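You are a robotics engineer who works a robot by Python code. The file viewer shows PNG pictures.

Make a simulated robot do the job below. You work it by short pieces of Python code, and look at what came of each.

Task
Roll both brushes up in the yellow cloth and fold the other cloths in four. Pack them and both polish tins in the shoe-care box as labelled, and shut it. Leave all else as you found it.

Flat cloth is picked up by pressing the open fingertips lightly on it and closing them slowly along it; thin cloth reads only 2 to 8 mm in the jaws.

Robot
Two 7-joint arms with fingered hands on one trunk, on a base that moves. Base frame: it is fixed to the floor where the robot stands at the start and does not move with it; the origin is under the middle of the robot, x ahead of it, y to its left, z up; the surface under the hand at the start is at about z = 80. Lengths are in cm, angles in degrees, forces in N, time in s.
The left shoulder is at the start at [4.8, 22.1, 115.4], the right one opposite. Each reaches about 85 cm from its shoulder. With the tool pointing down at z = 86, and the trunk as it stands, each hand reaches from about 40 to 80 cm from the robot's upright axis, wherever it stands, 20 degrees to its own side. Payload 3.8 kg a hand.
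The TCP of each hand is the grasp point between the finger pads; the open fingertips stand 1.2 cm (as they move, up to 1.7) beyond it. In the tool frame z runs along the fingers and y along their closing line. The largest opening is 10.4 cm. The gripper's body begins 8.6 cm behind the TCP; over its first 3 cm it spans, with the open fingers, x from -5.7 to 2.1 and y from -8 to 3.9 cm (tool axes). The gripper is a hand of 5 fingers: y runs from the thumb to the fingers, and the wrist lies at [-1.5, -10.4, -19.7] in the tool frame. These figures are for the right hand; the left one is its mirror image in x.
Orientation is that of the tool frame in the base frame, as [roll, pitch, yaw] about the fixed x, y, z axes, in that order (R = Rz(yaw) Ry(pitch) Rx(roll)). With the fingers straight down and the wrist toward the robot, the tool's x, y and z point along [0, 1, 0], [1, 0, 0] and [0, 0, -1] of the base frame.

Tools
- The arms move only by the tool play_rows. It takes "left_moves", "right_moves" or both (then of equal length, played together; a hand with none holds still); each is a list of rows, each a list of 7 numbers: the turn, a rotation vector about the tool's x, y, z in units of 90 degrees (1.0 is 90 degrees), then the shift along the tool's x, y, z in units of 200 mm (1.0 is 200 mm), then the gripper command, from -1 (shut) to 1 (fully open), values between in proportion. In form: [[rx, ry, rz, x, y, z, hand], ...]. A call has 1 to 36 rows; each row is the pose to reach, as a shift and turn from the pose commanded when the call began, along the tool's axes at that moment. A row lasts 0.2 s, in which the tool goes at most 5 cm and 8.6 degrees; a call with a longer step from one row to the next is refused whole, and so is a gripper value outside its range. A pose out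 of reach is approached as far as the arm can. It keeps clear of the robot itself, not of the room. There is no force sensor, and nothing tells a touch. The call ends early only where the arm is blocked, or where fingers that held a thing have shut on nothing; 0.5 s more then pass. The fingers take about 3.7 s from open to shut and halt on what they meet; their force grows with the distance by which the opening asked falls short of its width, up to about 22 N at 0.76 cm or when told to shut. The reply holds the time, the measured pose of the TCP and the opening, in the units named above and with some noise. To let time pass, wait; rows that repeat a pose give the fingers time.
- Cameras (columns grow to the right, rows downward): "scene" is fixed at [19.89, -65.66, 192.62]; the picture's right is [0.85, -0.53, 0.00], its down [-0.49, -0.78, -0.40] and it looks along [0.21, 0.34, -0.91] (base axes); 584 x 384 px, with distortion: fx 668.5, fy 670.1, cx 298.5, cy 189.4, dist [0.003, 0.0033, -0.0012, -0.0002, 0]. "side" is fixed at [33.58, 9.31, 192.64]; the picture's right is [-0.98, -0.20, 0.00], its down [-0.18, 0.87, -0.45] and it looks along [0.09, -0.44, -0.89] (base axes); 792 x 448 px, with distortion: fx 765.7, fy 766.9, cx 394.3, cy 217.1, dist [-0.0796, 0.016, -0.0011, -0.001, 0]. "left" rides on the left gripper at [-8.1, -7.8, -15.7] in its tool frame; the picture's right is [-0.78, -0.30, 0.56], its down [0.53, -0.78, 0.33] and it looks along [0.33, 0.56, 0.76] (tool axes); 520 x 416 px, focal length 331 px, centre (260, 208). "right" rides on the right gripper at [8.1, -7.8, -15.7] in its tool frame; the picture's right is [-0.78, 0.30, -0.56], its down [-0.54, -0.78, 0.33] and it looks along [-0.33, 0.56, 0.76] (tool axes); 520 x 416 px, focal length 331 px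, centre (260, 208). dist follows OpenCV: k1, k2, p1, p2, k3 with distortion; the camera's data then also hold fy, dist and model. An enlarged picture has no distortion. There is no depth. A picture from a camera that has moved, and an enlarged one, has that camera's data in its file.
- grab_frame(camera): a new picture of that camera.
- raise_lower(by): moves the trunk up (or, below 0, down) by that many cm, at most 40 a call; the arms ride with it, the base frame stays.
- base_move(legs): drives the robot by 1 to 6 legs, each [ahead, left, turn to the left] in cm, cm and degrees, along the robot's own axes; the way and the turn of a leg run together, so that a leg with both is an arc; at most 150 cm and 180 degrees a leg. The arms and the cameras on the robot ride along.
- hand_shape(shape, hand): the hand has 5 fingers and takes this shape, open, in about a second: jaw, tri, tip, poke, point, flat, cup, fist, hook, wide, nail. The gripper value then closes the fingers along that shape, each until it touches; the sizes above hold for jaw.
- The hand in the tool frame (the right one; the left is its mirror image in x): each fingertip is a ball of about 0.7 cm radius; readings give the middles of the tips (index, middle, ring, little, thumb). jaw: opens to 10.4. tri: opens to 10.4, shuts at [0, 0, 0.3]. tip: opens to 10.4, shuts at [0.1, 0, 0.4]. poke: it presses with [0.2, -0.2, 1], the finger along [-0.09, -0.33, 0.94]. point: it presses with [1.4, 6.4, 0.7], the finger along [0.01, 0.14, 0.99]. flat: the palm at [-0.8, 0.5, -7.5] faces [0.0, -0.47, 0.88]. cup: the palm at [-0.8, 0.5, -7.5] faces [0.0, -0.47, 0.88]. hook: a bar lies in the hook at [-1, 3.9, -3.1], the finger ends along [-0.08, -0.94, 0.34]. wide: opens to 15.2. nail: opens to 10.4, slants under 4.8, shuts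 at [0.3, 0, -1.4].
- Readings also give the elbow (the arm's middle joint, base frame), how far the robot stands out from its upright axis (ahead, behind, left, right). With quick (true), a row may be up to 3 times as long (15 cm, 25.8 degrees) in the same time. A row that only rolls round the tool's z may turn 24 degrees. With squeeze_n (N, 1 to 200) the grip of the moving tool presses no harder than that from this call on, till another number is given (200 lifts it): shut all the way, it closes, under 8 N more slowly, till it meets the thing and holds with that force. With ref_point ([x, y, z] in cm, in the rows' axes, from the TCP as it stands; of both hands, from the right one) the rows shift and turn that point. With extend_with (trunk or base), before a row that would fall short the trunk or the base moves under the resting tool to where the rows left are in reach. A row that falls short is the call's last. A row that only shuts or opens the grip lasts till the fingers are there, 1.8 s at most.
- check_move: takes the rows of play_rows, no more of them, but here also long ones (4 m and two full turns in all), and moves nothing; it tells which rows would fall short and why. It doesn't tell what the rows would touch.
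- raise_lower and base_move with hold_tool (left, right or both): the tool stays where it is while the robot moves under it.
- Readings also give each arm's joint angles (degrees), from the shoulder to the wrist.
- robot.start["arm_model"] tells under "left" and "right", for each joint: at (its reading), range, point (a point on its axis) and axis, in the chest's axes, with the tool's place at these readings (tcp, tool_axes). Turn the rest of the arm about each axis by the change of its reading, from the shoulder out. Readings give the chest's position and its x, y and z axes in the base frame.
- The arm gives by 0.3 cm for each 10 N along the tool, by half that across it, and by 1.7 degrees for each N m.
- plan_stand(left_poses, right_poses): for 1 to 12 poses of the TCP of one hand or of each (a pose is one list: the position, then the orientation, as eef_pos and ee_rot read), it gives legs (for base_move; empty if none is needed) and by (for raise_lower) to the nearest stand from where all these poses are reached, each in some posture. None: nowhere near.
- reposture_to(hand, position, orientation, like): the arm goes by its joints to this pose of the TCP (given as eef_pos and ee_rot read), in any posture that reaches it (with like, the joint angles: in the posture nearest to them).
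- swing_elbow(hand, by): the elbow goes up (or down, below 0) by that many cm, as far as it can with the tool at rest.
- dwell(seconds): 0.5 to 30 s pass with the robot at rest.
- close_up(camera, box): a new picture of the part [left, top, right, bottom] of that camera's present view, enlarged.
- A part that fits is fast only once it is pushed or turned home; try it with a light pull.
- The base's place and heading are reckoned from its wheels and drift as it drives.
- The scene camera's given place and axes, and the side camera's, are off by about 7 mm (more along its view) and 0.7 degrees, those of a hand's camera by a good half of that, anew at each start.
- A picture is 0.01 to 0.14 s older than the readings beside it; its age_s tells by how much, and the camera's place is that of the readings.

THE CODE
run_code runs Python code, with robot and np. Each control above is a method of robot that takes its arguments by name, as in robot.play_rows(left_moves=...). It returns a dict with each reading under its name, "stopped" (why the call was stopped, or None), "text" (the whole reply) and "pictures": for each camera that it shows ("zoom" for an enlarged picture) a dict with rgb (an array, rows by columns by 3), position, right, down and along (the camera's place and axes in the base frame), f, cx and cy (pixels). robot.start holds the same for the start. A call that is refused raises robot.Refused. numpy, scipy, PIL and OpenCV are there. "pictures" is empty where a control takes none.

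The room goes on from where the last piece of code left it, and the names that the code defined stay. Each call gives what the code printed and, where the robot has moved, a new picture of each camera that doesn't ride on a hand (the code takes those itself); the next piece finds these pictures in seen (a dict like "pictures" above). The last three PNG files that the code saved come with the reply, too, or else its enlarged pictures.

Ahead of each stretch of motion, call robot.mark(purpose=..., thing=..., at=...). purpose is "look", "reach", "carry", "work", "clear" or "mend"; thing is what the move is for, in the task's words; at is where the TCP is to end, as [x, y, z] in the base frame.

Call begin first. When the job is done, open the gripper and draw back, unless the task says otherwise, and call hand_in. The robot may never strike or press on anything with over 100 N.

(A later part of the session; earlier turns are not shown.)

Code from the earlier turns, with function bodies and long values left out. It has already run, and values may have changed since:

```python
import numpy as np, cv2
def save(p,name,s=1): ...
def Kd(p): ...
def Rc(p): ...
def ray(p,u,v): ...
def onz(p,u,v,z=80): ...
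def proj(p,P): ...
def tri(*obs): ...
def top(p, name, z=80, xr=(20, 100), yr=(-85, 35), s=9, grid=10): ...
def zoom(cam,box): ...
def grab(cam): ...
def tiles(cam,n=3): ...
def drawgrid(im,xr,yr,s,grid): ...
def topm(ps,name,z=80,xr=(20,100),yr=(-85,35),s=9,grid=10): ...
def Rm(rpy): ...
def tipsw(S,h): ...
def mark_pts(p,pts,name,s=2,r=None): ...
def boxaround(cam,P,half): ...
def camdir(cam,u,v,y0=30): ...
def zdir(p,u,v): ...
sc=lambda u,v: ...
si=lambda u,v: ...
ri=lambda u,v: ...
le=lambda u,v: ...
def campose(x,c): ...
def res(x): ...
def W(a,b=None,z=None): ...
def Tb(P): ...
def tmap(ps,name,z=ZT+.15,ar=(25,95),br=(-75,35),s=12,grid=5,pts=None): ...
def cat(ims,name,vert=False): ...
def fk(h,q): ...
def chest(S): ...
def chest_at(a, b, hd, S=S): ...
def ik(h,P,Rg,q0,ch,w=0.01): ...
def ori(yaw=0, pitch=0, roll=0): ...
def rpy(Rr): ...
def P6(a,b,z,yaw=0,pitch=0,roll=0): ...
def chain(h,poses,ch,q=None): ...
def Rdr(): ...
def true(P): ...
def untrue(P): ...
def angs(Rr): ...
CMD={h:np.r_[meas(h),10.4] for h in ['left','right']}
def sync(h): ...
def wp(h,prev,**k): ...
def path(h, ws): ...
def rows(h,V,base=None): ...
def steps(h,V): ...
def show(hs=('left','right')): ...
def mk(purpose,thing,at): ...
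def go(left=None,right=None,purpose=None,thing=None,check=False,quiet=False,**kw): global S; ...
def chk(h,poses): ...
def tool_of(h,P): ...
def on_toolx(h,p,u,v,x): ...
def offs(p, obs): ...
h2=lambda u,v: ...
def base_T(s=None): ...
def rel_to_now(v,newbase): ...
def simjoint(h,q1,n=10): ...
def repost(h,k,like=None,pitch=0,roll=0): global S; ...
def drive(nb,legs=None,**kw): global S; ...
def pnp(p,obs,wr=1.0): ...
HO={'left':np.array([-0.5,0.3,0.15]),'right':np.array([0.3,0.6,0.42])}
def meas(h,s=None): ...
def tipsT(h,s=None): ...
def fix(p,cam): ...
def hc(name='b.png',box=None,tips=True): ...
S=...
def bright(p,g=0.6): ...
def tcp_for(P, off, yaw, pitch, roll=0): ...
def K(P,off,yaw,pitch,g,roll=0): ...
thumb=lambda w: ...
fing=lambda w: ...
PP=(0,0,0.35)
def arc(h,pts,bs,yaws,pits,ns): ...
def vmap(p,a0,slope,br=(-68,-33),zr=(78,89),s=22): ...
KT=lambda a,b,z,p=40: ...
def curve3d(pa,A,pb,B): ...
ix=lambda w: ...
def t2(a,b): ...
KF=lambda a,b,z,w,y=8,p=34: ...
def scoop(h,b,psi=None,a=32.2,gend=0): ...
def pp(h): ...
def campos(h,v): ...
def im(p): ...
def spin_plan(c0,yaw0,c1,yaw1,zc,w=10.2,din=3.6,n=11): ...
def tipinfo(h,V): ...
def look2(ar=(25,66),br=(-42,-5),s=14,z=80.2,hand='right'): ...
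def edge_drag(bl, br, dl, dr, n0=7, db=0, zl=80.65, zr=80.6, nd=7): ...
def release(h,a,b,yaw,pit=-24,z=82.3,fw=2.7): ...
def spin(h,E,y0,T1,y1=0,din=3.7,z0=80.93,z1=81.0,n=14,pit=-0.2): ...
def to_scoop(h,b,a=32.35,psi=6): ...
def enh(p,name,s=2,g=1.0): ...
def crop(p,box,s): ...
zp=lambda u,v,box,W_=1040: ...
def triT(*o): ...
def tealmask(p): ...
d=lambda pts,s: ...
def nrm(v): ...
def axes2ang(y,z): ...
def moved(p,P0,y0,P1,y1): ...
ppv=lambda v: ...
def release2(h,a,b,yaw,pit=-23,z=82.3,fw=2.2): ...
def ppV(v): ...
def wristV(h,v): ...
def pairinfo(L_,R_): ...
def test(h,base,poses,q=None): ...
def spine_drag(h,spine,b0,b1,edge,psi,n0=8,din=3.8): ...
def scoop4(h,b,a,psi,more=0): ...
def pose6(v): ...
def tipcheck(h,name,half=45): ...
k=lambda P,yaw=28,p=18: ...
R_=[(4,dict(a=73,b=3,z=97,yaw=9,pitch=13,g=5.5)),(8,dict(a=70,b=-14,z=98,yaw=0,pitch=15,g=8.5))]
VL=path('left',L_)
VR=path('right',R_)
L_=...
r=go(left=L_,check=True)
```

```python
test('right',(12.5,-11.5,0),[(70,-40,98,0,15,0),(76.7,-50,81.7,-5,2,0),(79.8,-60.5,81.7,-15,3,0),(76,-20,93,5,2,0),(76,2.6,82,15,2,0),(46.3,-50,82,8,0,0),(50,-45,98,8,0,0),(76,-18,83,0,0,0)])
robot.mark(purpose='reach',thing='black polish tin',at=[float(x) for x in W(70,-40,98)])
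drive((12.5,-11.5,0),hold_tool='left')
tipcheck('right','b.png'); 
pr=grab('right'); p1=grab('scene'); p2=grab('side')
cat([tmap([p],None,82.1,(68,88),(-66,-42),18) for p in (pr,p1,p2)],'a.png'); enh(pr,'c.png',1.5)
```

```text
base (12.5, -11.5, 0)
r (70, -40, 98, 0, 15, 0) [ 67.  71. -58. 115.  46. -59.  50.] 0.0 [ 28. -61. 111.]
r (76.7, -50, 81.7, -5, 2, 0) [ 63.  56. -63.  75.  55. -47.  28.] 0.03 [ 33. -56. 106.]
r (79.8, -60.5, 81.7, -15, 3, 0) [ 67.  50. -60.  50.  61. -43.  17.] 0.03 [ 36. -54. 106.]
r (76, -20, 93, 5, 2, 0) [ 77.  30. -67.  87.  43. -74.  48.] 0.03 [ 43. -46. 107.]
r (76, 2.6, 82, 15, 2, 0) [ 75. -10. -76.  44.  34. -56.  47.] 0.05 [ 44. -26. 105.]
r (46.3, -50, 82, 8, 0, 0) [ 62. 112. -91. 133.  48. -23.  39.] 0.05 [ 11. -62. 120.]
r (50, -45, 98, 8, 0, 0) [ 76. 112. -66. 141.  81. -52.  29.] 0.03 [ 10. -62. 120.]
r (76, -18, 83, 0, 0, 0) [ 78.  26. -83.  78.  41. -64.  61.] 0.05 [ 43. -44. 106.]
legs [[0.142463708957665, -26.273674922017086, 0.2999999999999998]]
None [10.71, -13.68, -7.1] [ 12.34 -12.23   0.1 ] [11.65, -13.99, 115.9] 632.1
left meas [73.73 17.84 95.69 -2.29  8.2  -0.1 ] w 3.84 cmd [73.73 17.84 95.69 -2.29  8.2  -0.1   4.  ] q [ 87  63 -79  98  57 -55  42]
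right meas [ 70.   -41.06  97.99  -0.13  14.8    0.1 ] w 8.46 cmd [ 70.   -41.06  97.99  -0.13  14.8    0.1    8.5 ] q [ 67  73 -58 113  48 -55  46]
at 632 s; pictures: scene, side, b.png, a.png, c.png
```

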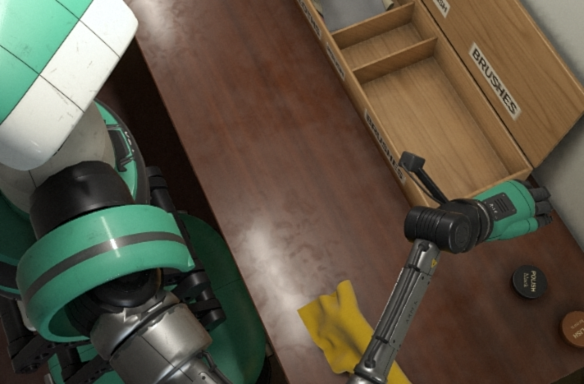

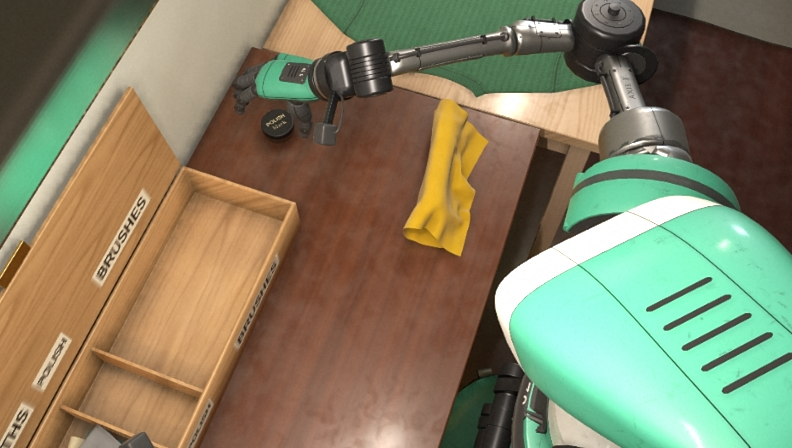

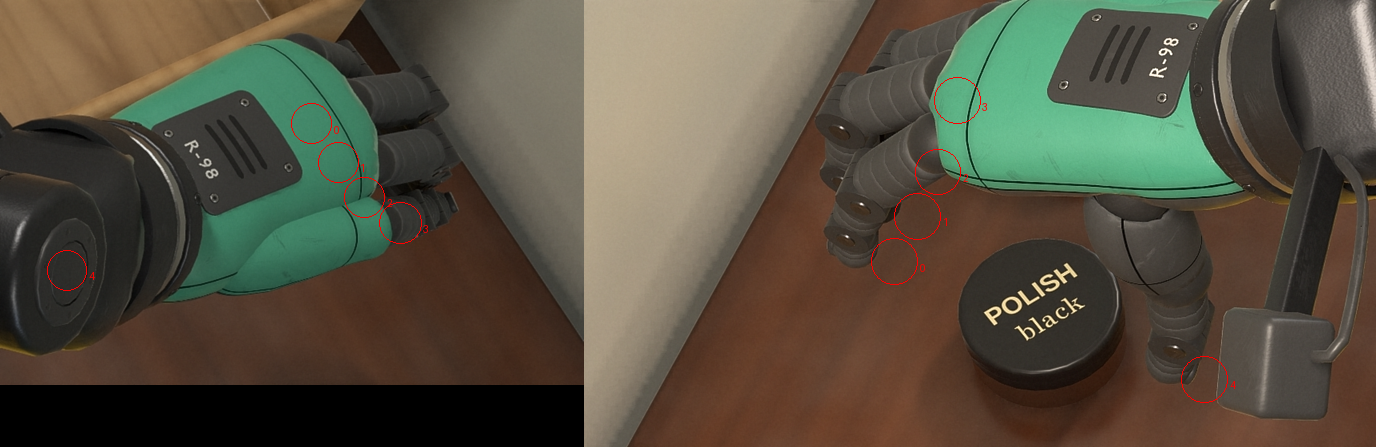

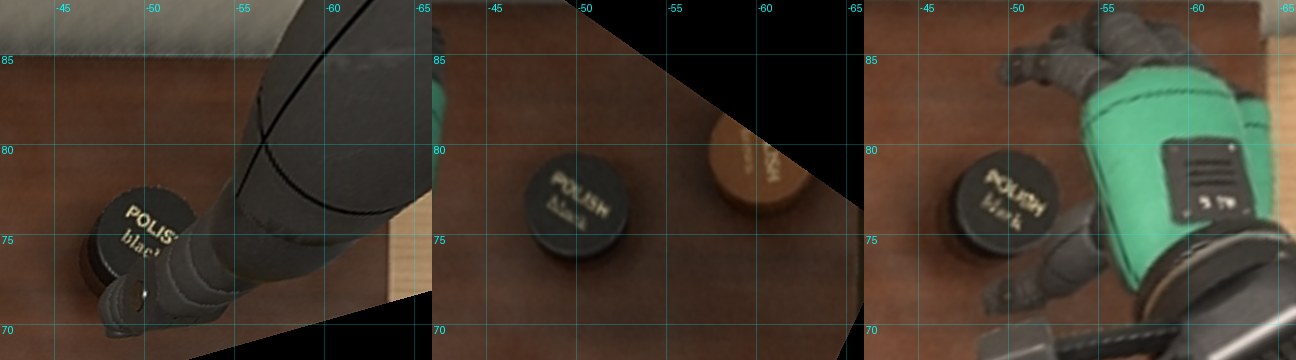

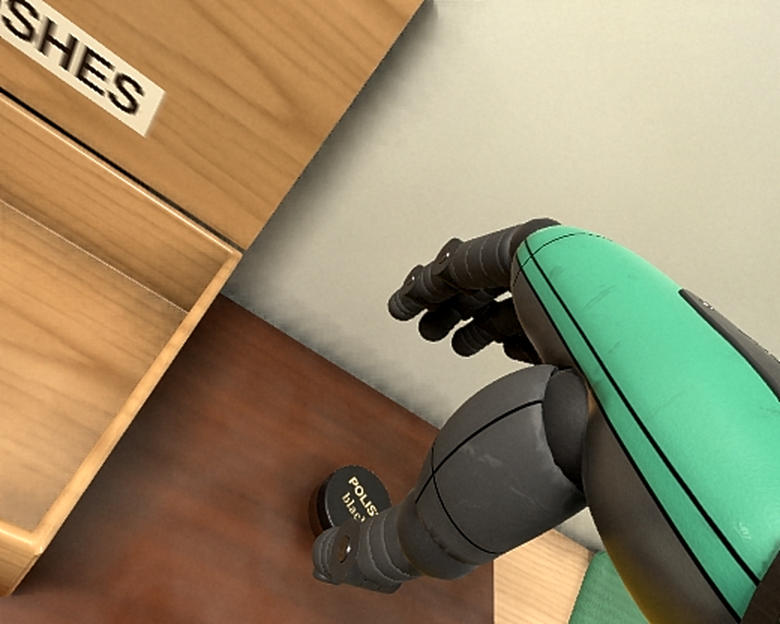

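```python
for h in HO: HO[h]=HO[h]+[1.25,0.05,0]
for h in CMD: sync(h)
R_=[(6,dict(a=75.8,b=-48.5,z=91,yaw=-4,pitch=4,g=8.2)),(4,dict(a=76.7,b=-49.85,z=85.5,yaw=-5,pitch=0,g=8.2))]
L_=[(10,dict(a=64,b=31,z=103,yaw=-10,pitch=18,g=5))]
r=go(left=L_,right=R_,check=True)
if 'every row' in r['text']:
    go(left=L_,right=R_,purpose='reach',thing='black polish tin')
    tipcheck('right','b.png'); pr=grab('right'); mark_pts(pr,W(np.array([[76.7,-50.1,82.1],[79.8,-60.5,82.1]])),'c.png',s=2,r=2.85)
```

```text
10 {'left': (np.float64(2.31), np.float64(1.55)), 'right': (np.float64(2.28), np.float64(2.33))} every row is in reach
left fingertips at the last pose, as now bent (base frame): [[69.3, 19.4, 103.3], [69.8, 21.0, 103.3], [70.1, 22.6, 103.7], [70.4, 24.2, 104.9], [64.5, 21.6, 101.7]]
right fingertips at the last pose, as now bent (base frame): [[73.6, -61.5, 84.7], [73.3, -63.2, 84.7], [73.0, -64.7, 85.0], [72.8, -66.3, 86.7], [63.7, -60.0, 84.8]]
left meas [ 64.    31.04 103.01  -9.83  18.     0.11] w 4.89 cmd [ 64.   31.  103.  -10.   18.   -0.1   5. ] q [ 85  99 -74 114  86 -38   9]
right meas [ 76.73 -49.84  85.5   -5.     0.1    0.  ] w 8.19 cmd [ 76.7  -49.85  85.5   -5.     0.     0.1    8.2 ] q [ 65  58 -60  76  59 -53  25]
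at 635 s; pictures: scene, side, b.png, c.png
```

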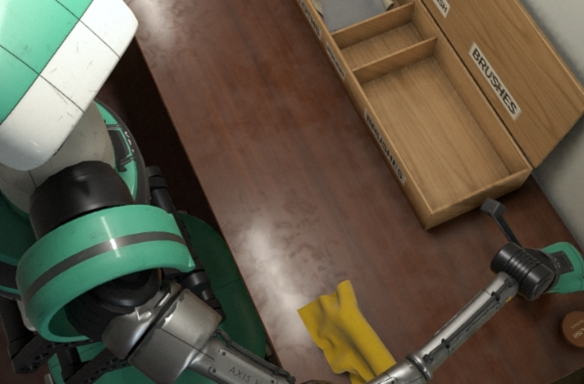

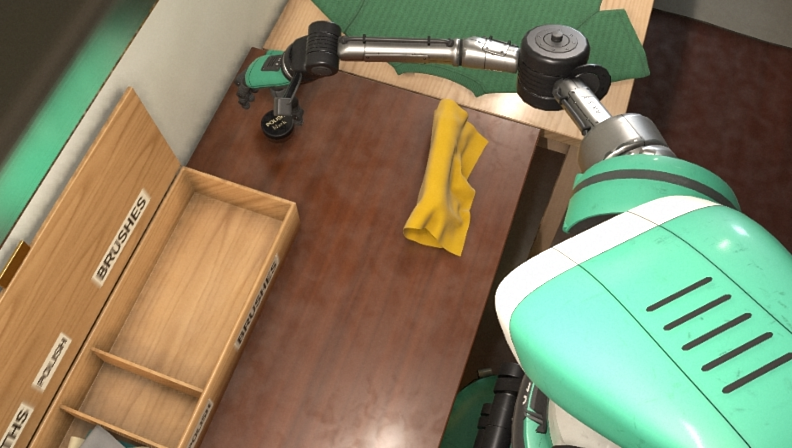

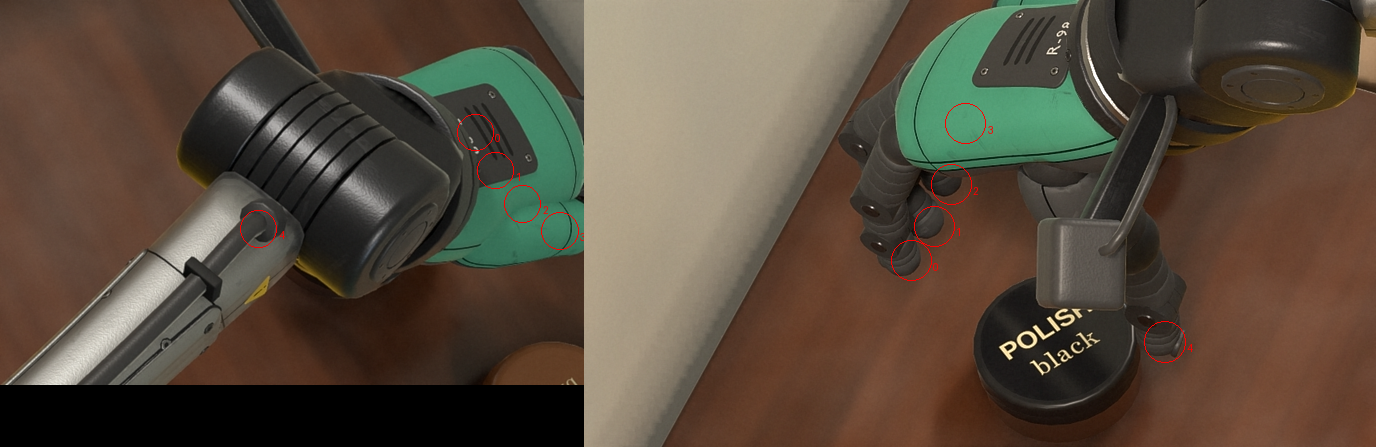

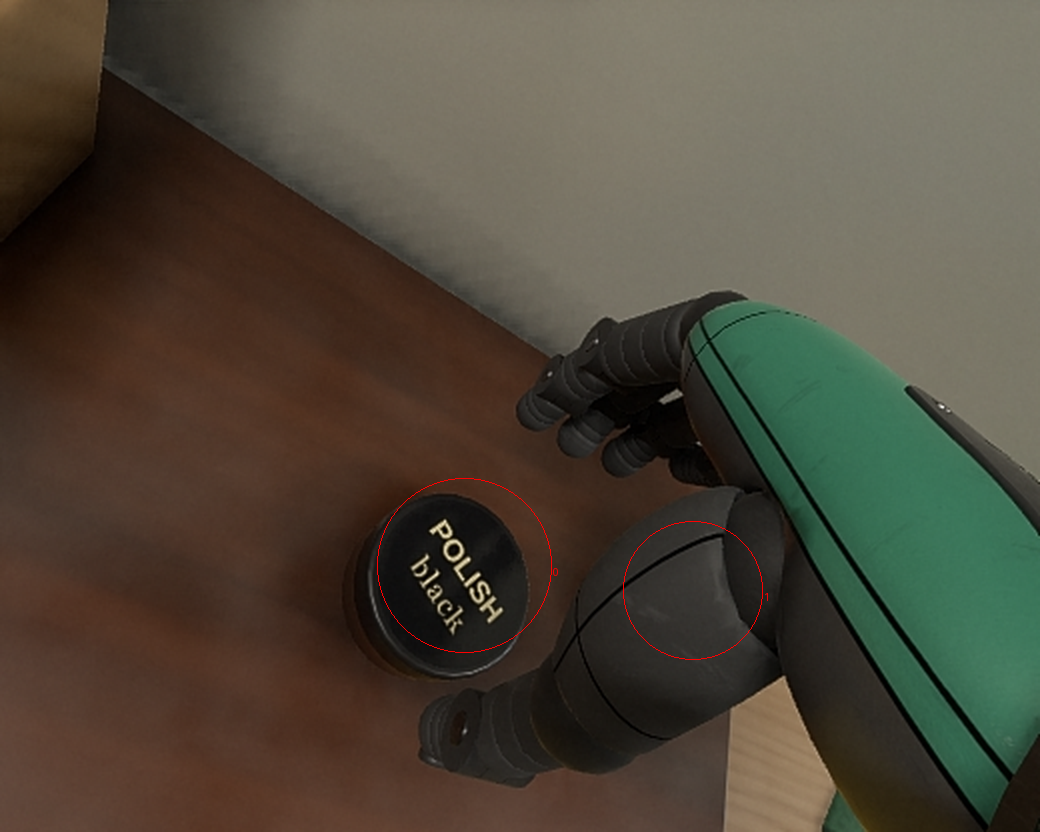

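```python
R_=[(5,dict(a=76.25,b=-49.85,z=81.6,roll=0,g=7.6)),(6,dict(g=4.6)),(2,dict(g=4.6))]
go(right=R_,purpose='reach',thing='black polish tin',squeeze_n=12)
print(S['right_fingertips']); enh(grab('right'),'c.png',1.6); tipcheck('right','b.png')
```

```text
right meas [ 76.28 -49.84  81.59  -5.     0.1    0.  ] w 5.13 cmd [ 76.25 -49.85  81.6   -5.     0.     0.     4.6 ] q [ 63  57 -63  75  58 -48  26]
[[0.6, 3.55, 0.36], [-1.12, 3.39, 0.37], [-2.75, 2.89, 0.08], [-4.18, 3.06, -1.27], [0.06, -3.19, 0.26]]
at 639 s; pictures: scene, side, c.png, b.png
```

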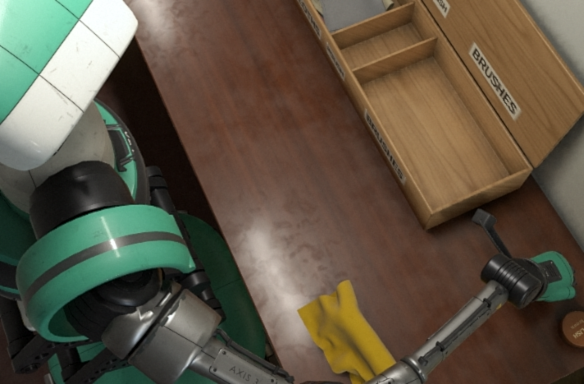

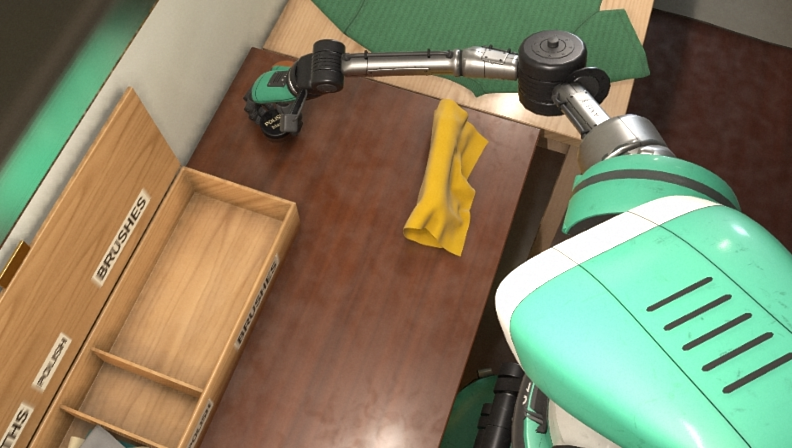

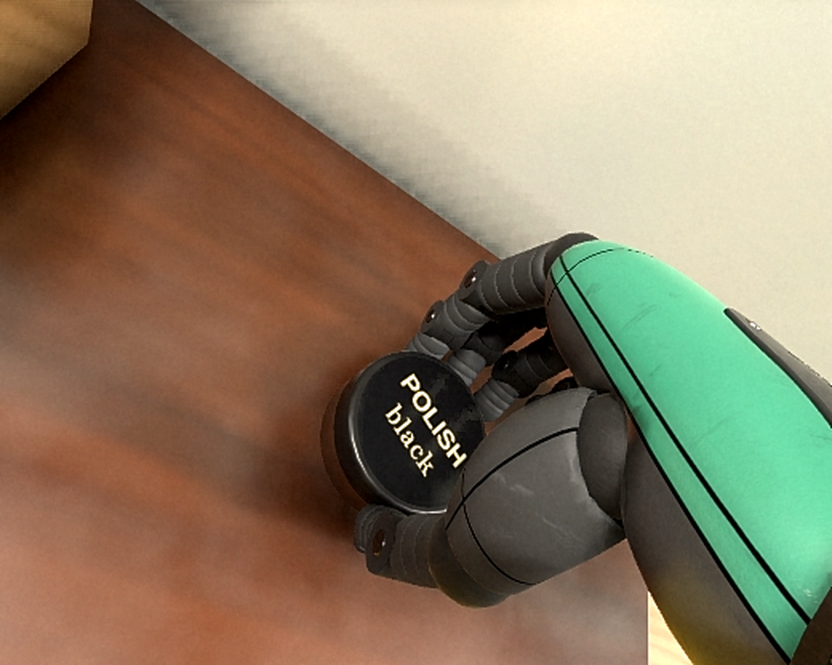

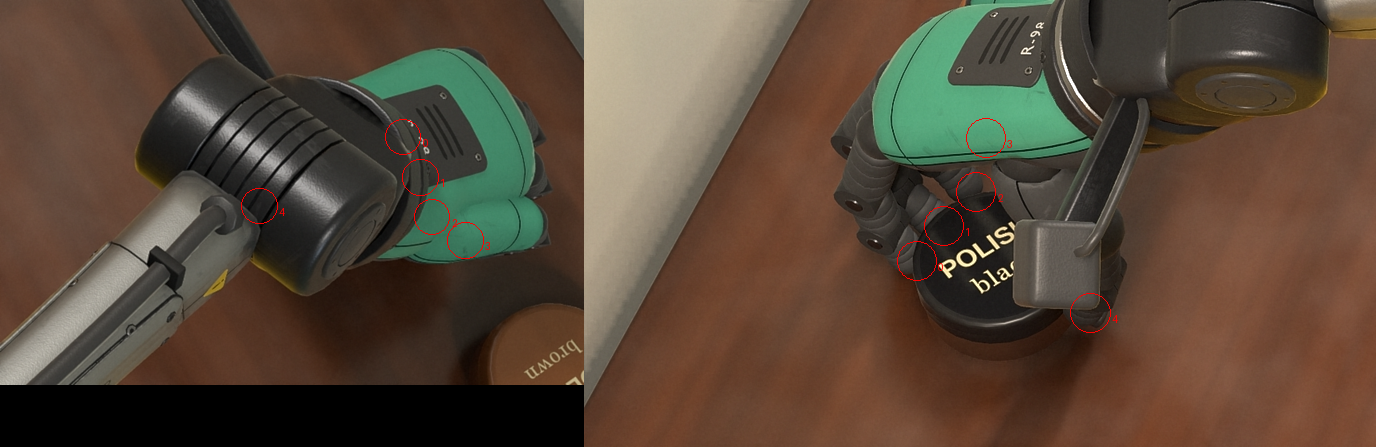

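```python
R_=[(5,dict(a=76,b=-48,z=89)),(4,dict(a=75.5,b=-38,z=93,yaw=0)),(10,dict(a=75.5,b=-4,z=92.5,yaw=12)),(5,dict(a=76,b=2.8,z=89.8,yaw=15))]
r=go(right=R_,check=True)
if 'every row' in r['text']:
    go(right=R_,purpose='carry',thing='black polish tin into POLISH')
    pr=grab('right'); enh(pr,'c.png',1.6); tmap([pr],'a.png',86.6,(62,88),(-10,20),20); tipcheck('right','b.png')
```

```text
24 {'right': (np.float64(3.96), np.float64(1.64))} every row is in reach
right fingertips at the last pose, as now bent (base frame): [[78.0, -7.6, 89.0], [78.1, -9.3, 89.1], [77.8, -11.0, 89.3], [78.3, -12.6, 90.6], [71.4, -9.2, 89.1]]
right meas [75.95  2.77 89.82 14.9  -0.1  -0.1 ] w 5.1 cmd [76.   2.8 89.8 15.   0.   0.   4.6] q [ 83  -4 -78  56  44 -66  48]
at 644 s; pictures: scene, side, c.png, a.png, b.png
```

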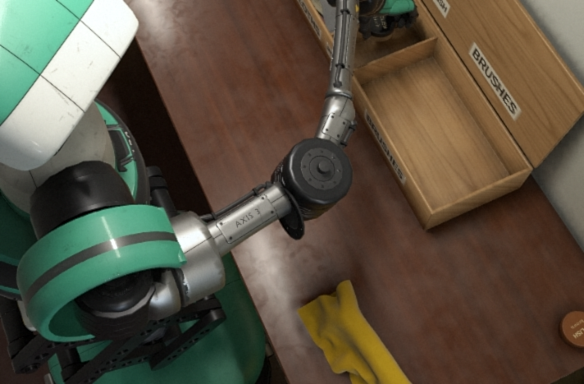

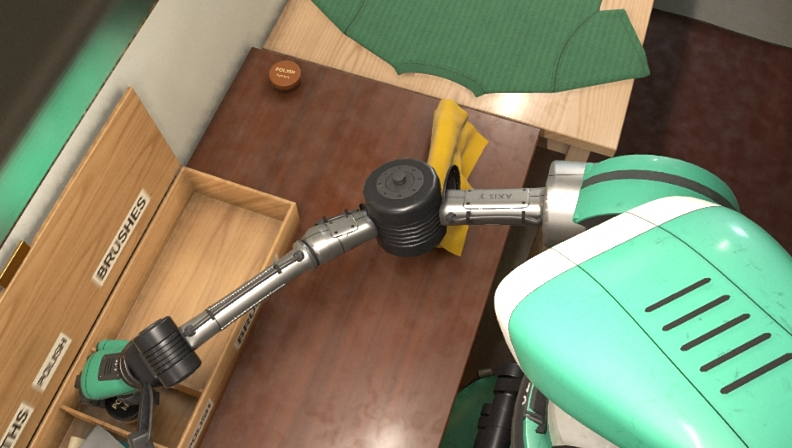

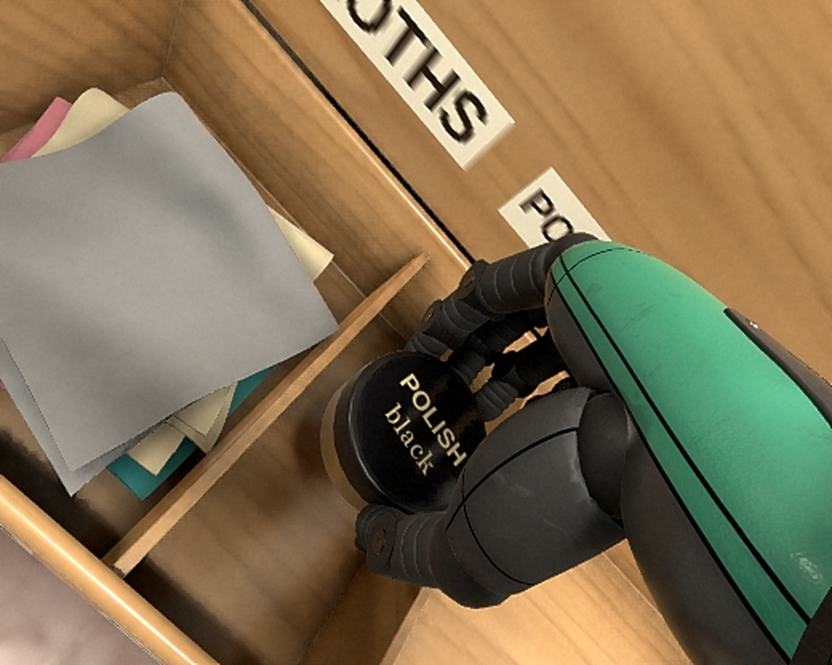

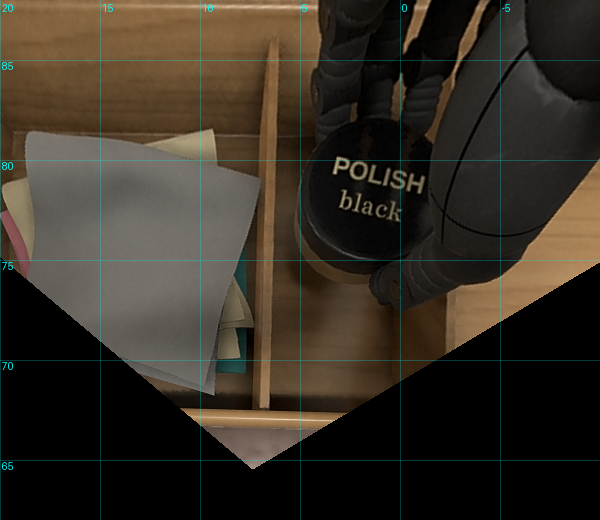

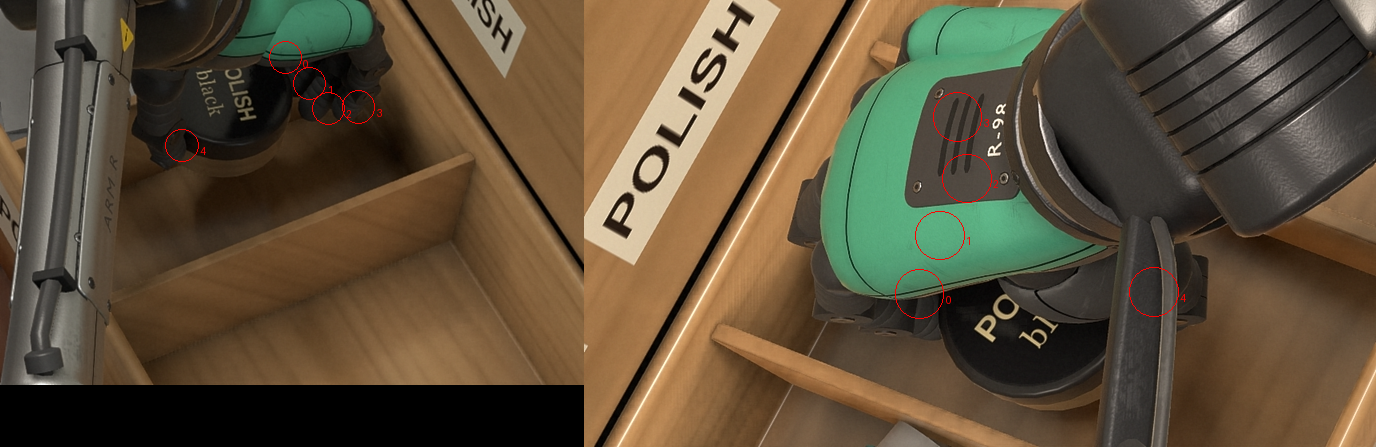

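```python
R_=[(8,dict(b=2.6,z=82.3))]
go(right=R_,purpose='carry',thing='black polish tin into POLISH')
print(S['right_fingertips'])
enh(grab('right'),'c.png',1.6); tipcheck('right','b.png')
```

```text
right meas [75.98  2.6  82.29 14.9  -0.1  -0.1 ] w 5.07 cmd [76.   2.6 82.3 15.   0.   0.   4.6] q [ 81  -6 -88  49  46 -56  51]
[[0.6, 3.55, 0.36], [-1.02, 3.43, 0.45], [-2.75, 2.89, 0.08], [-4.18, 3.06, -1.27], [0.03, -3.07, 0.29]]
at 646 s; pictures: scene, side, c.png, b.png
```

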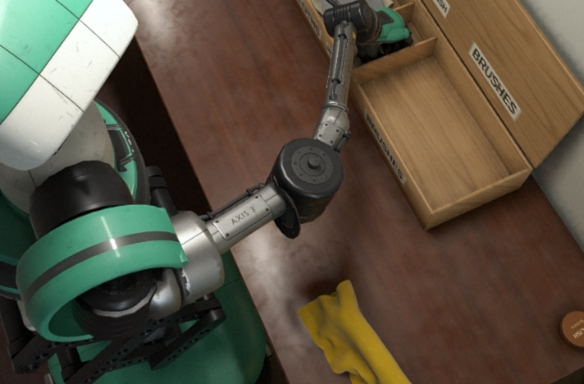

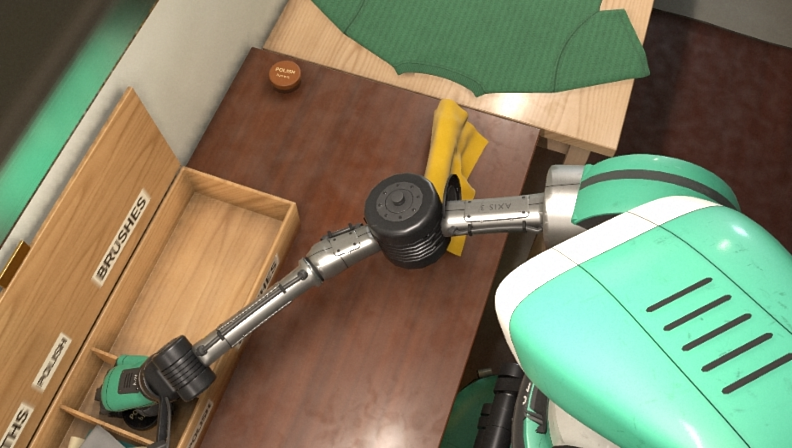

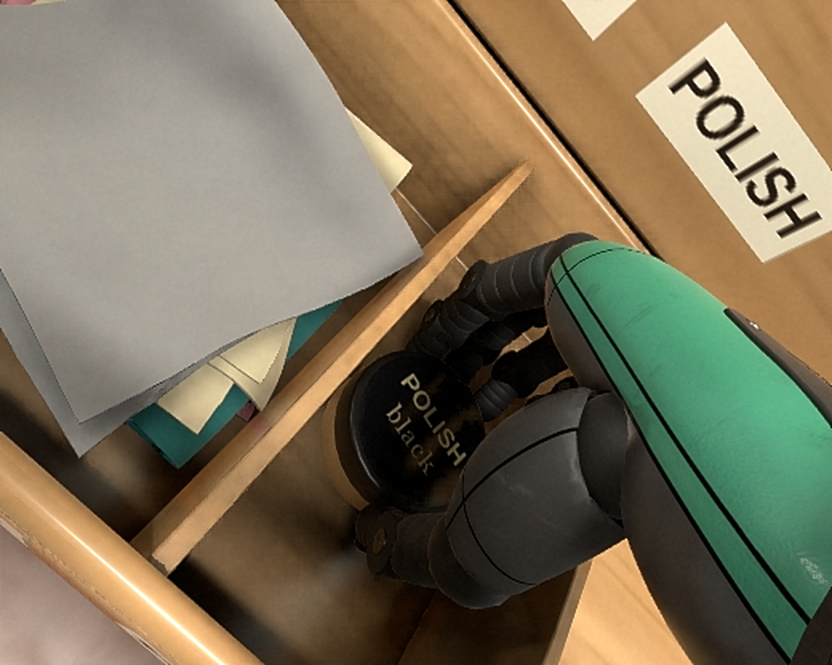

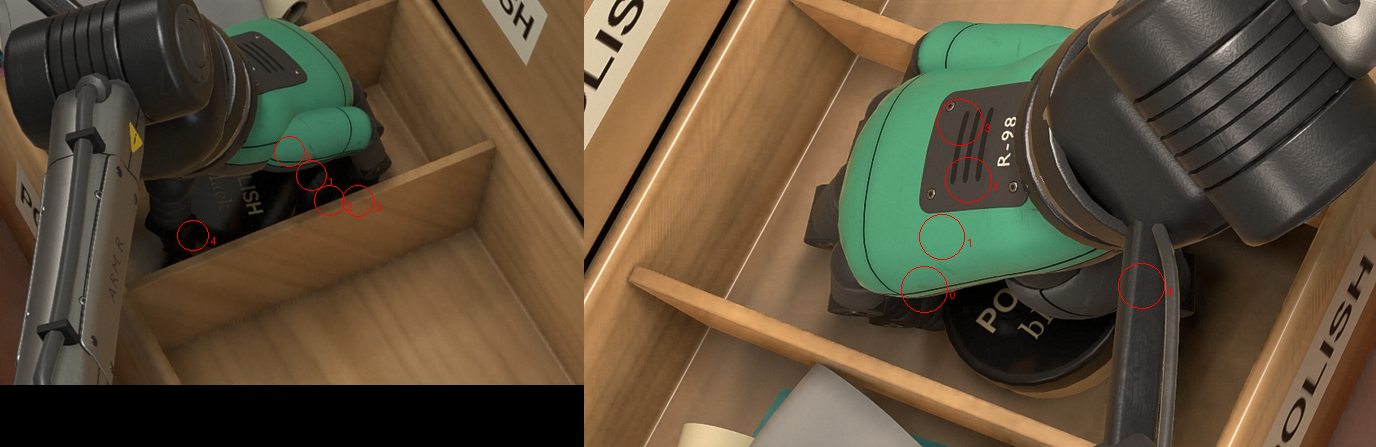

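```python
go(right=[(1,dict(z=82.1)),(3,dict(g=6.5))],purpose='clear',thing='black polish tin in POLISH',quiet=True)
R_=[(5,dict(z=90,g=6.6)),(4,dict(a=75.3,b=-8,z=93.5,yaw=9,g=7)),(11,dict(a=77,b=-49,z=92,yaw=-22,g=7.6)),(6,dict(a=79.5,b=-60.3,z=85.3,yaw=-35,g=7.6))]
r=go(right=R_,check=True)
if 'every row' in r['text']:
    go(right=R_,purpose='reach',thing='brown polish tin')
    pr=grab('right'); tmap([pr],'a.png',82.1,(70,90),(-68,-50),24,grid=2,pts=[(79.35,-60.5)]); tipcheck('right','b.png')
    cat([tmap([p],None,82.8,(64,88),(-6,10),24,grid=2) for p in (zoom('side',[40,330,220,448]),zoom('scene',[320,0,450,90]))],'c.png')
```

```text
26 {'right': (np.float64(4.23), np.float64(3.17))} every row is in reach
right fingertips at the last pose, as now bent (base frame): [[73.6, -74.0, 84.5], [72.3, -75.2, 84.5], [71.3, -76.4, 84.8], [70.4, -77.8, 86.1], [67.2, -69.1, 84.6]]
right meas [ 79.48 -60.25  85.28 -34.7   -0.2    0.3 ] w 7.53 cmd [ 79.5 -60.3  85.3 -35.    0.    0.    7.6] q [ 79  52 -77  54  56 -54  46]
at 653 s; pictures: scene, side, a.png, b.png, c.png
```

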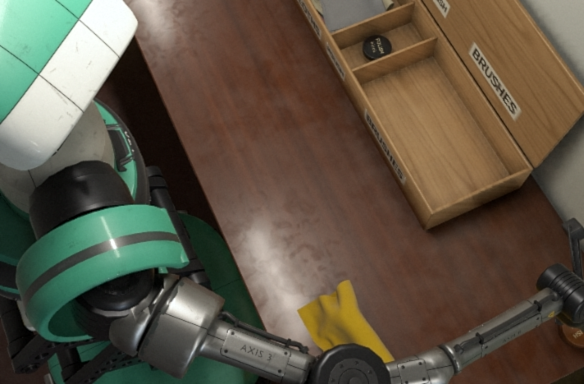

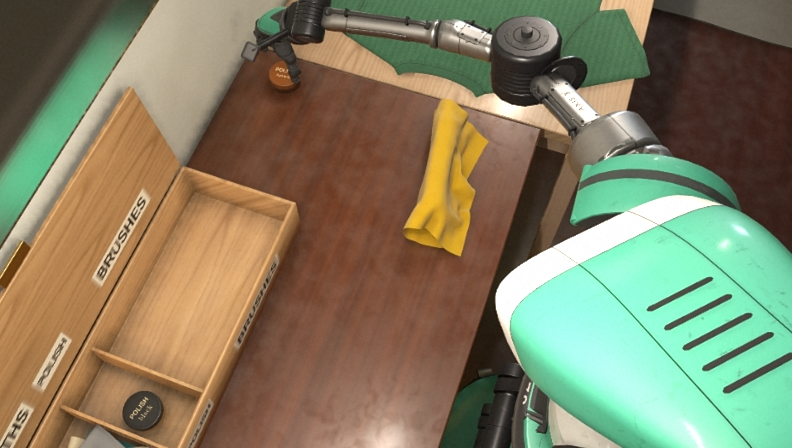

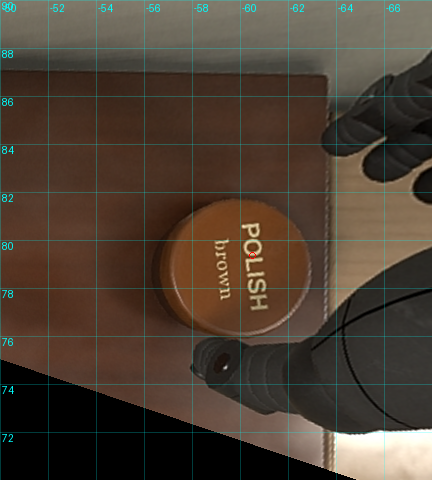

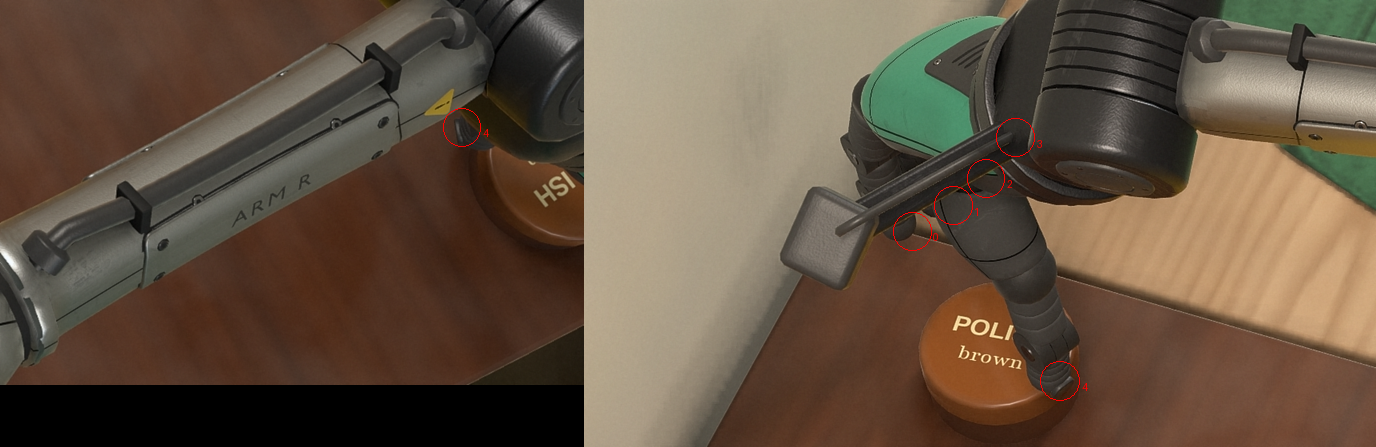

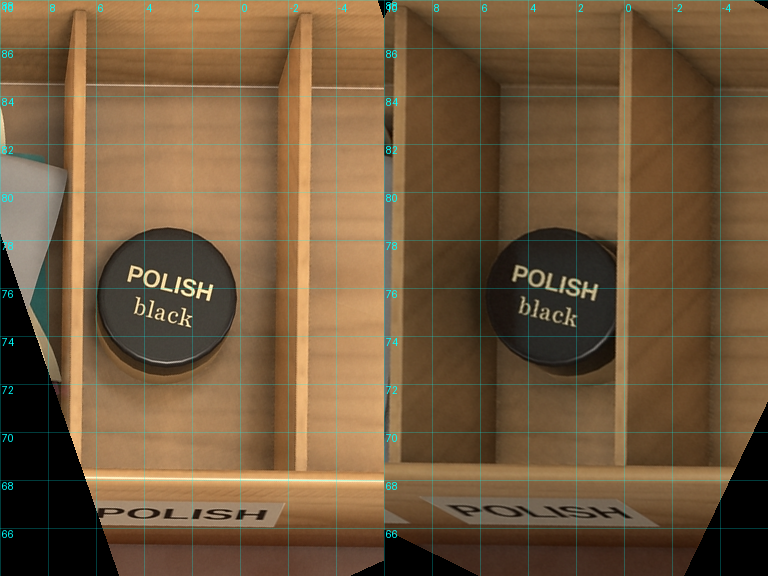

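```python
go(right=[(5,dict(a=79.2,b=-59.85,z=81.6,g=7.4)),(6,dict(g=4.6)),(2,dict(g=4.6))],purpose='reach',thing='brown polish tin',squeeze_n=12)
print(S['right_fingertips'])
if 4.8<S['right_gripper_width']<5.7:
    R_=[(5,dict(a=78.3,b=-57.5,z=89,yaw=-32)),(6,dict(a=75.8,b=-39,z=93,yaw=-16)),(10,dict(a=75.5,b=-4,z=92.5,yaw=11)),(5,dict(a=76,b=2.6,z=89.3,yaw=15))]
    r=go(right=R_,check=True)
    if 'every row' in r['text']:
        go(right=R_,purpose='carry',thing='brown polish tin into POLISH')
        pr=grab('right'); enh(pr,'c.png',1.6); cat([tmap([p],None,89.8,(68,84),(-5,11),24,grid=2) for p in (pr,zoom('side',[40,330,220,448]),zoom('scene',[320,0,450,90]))],'a.png')
```

```text
right meas [ 79.2  -59.83  81.61 -34.7   -0.     0.2 ] w 5.04 cmd [ 79.2  -59.85  81.6  -35.     0.     0.     4.6 ] q [ 77  50 -81  52  56 -49  49]
[[0.63, 3.27, 0.4], [-1.07, 3.43, 0.42], [-2.68, 2.83, 0.2], [-4.23, 2.92, -1.23], [0.04, -3.23, 0.27]]
26 {'right': (np.float64(4.06), np.float64(3.21))} every row is in reach
right fingertips at the last pose, as now bent (base frame): [[77.8, -7.9, 88.5], [78.1, -9.5, 88.5], [77.7, -11.2, 88.8], [78.0, -12.8, 90.1], [71.4, -9.3, 88.6]]
right meas [75.95  2.65 89.29 14.8   0.1   0.2 ] w 5.01 cmd [76.   2.6 89.3 15.   0.   0.   4.6] q [ 87  -3 -85  56  50 -63  51]
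at 663 s; pictures: scene, side, c.png, a.png
```

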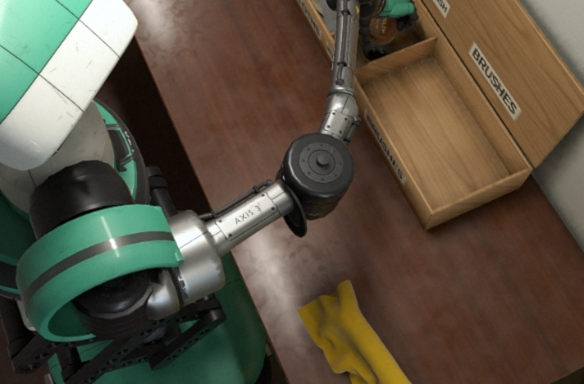

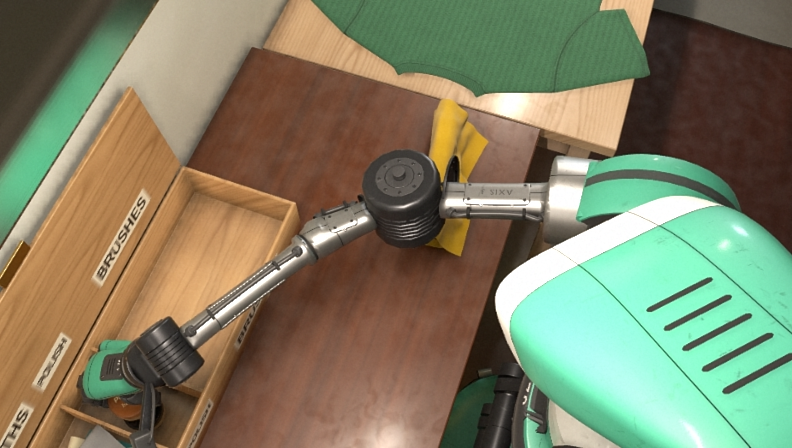

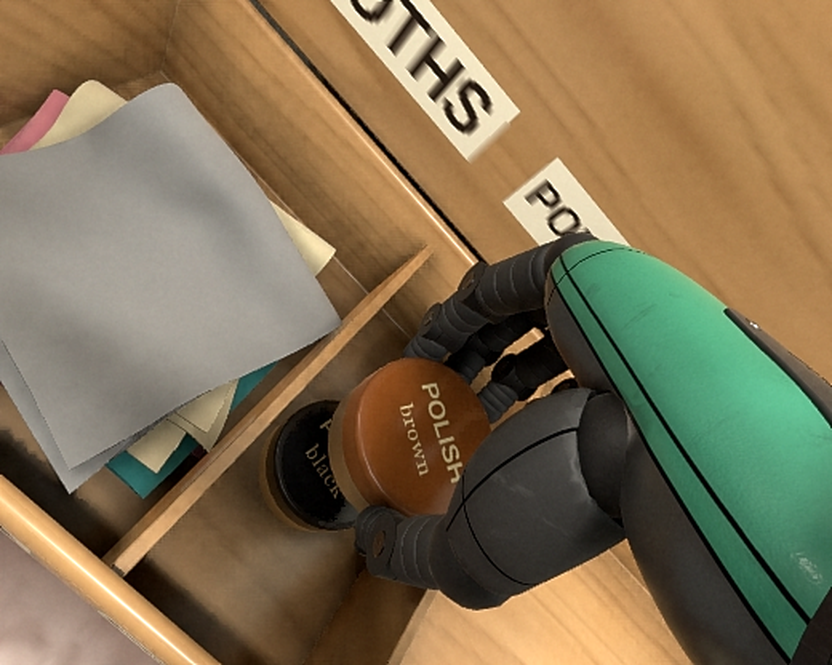

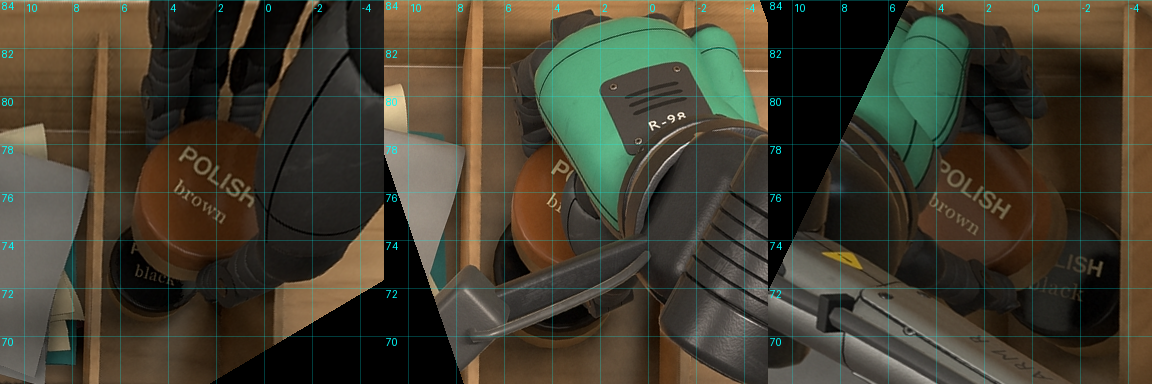

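```python
go(right=[(6,dict(z=84.25))],purpose='carry',thing='brown polish tin into POLISH')
go(right=[(1,dict(z=84.15)),(3,dict(g=6.5))],purpose='clear',thing='brown polish tin in POLISH',quiet=True)
R_=[(5,dict(z=91,g=6.7)),(5,dict(a=70,b=-12,z=96,yaw=13,g=8.5)),(13,dict(a=49.5,b=-50,z=94,yaw=8,pitch=-3,g=10.4))]
r=go(right=R_,check=True)
if 'every row' in r['text']:
    go(right=R_,purpose='reach',thing='yellow roll with the brushes')
    pr=grab('right'); enh(pr,'b.png',1.8); enh(zoom('side',[40,310,280,448]),'c.png',1.2)
    cat([enh(zoom('side',[360,80,560,280]),None,1),enh(zoom('scene',[270,260,450,384]),None,1.15)],'a.png')
```

```text
right meas [75.95  2.69 84.54 14.8   0.2   0.2 ] w 5.01 cmd [76.    2.6  84.25 15.    0.    0.    4.6 ] q [ 82  -5 -86  52  47 -58  51]
23 {'right': (np.float64(4.26), np.float64(0.53))} every row is in reach
right fingertips at the last pose, as now bent (base frame): [[45.6, -57.1, 93.0], [45.6, -58.8, 93.0], [45.7, -60.4, 93.3], [46.0, -62.0, 94.6], [37.6, -57.8, 93.5]]
right meas [ 49.42 -50.05  94.05   7.9   -2.6    0.1 ] w 10.14 cmd [ 49.5 -50.   94.    8.   -3.    0.   10.4] q [ 83 116 -82 133  84 -48  13]
at 671 s; pictures: scene, side, b.png, c.png, a.png
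```

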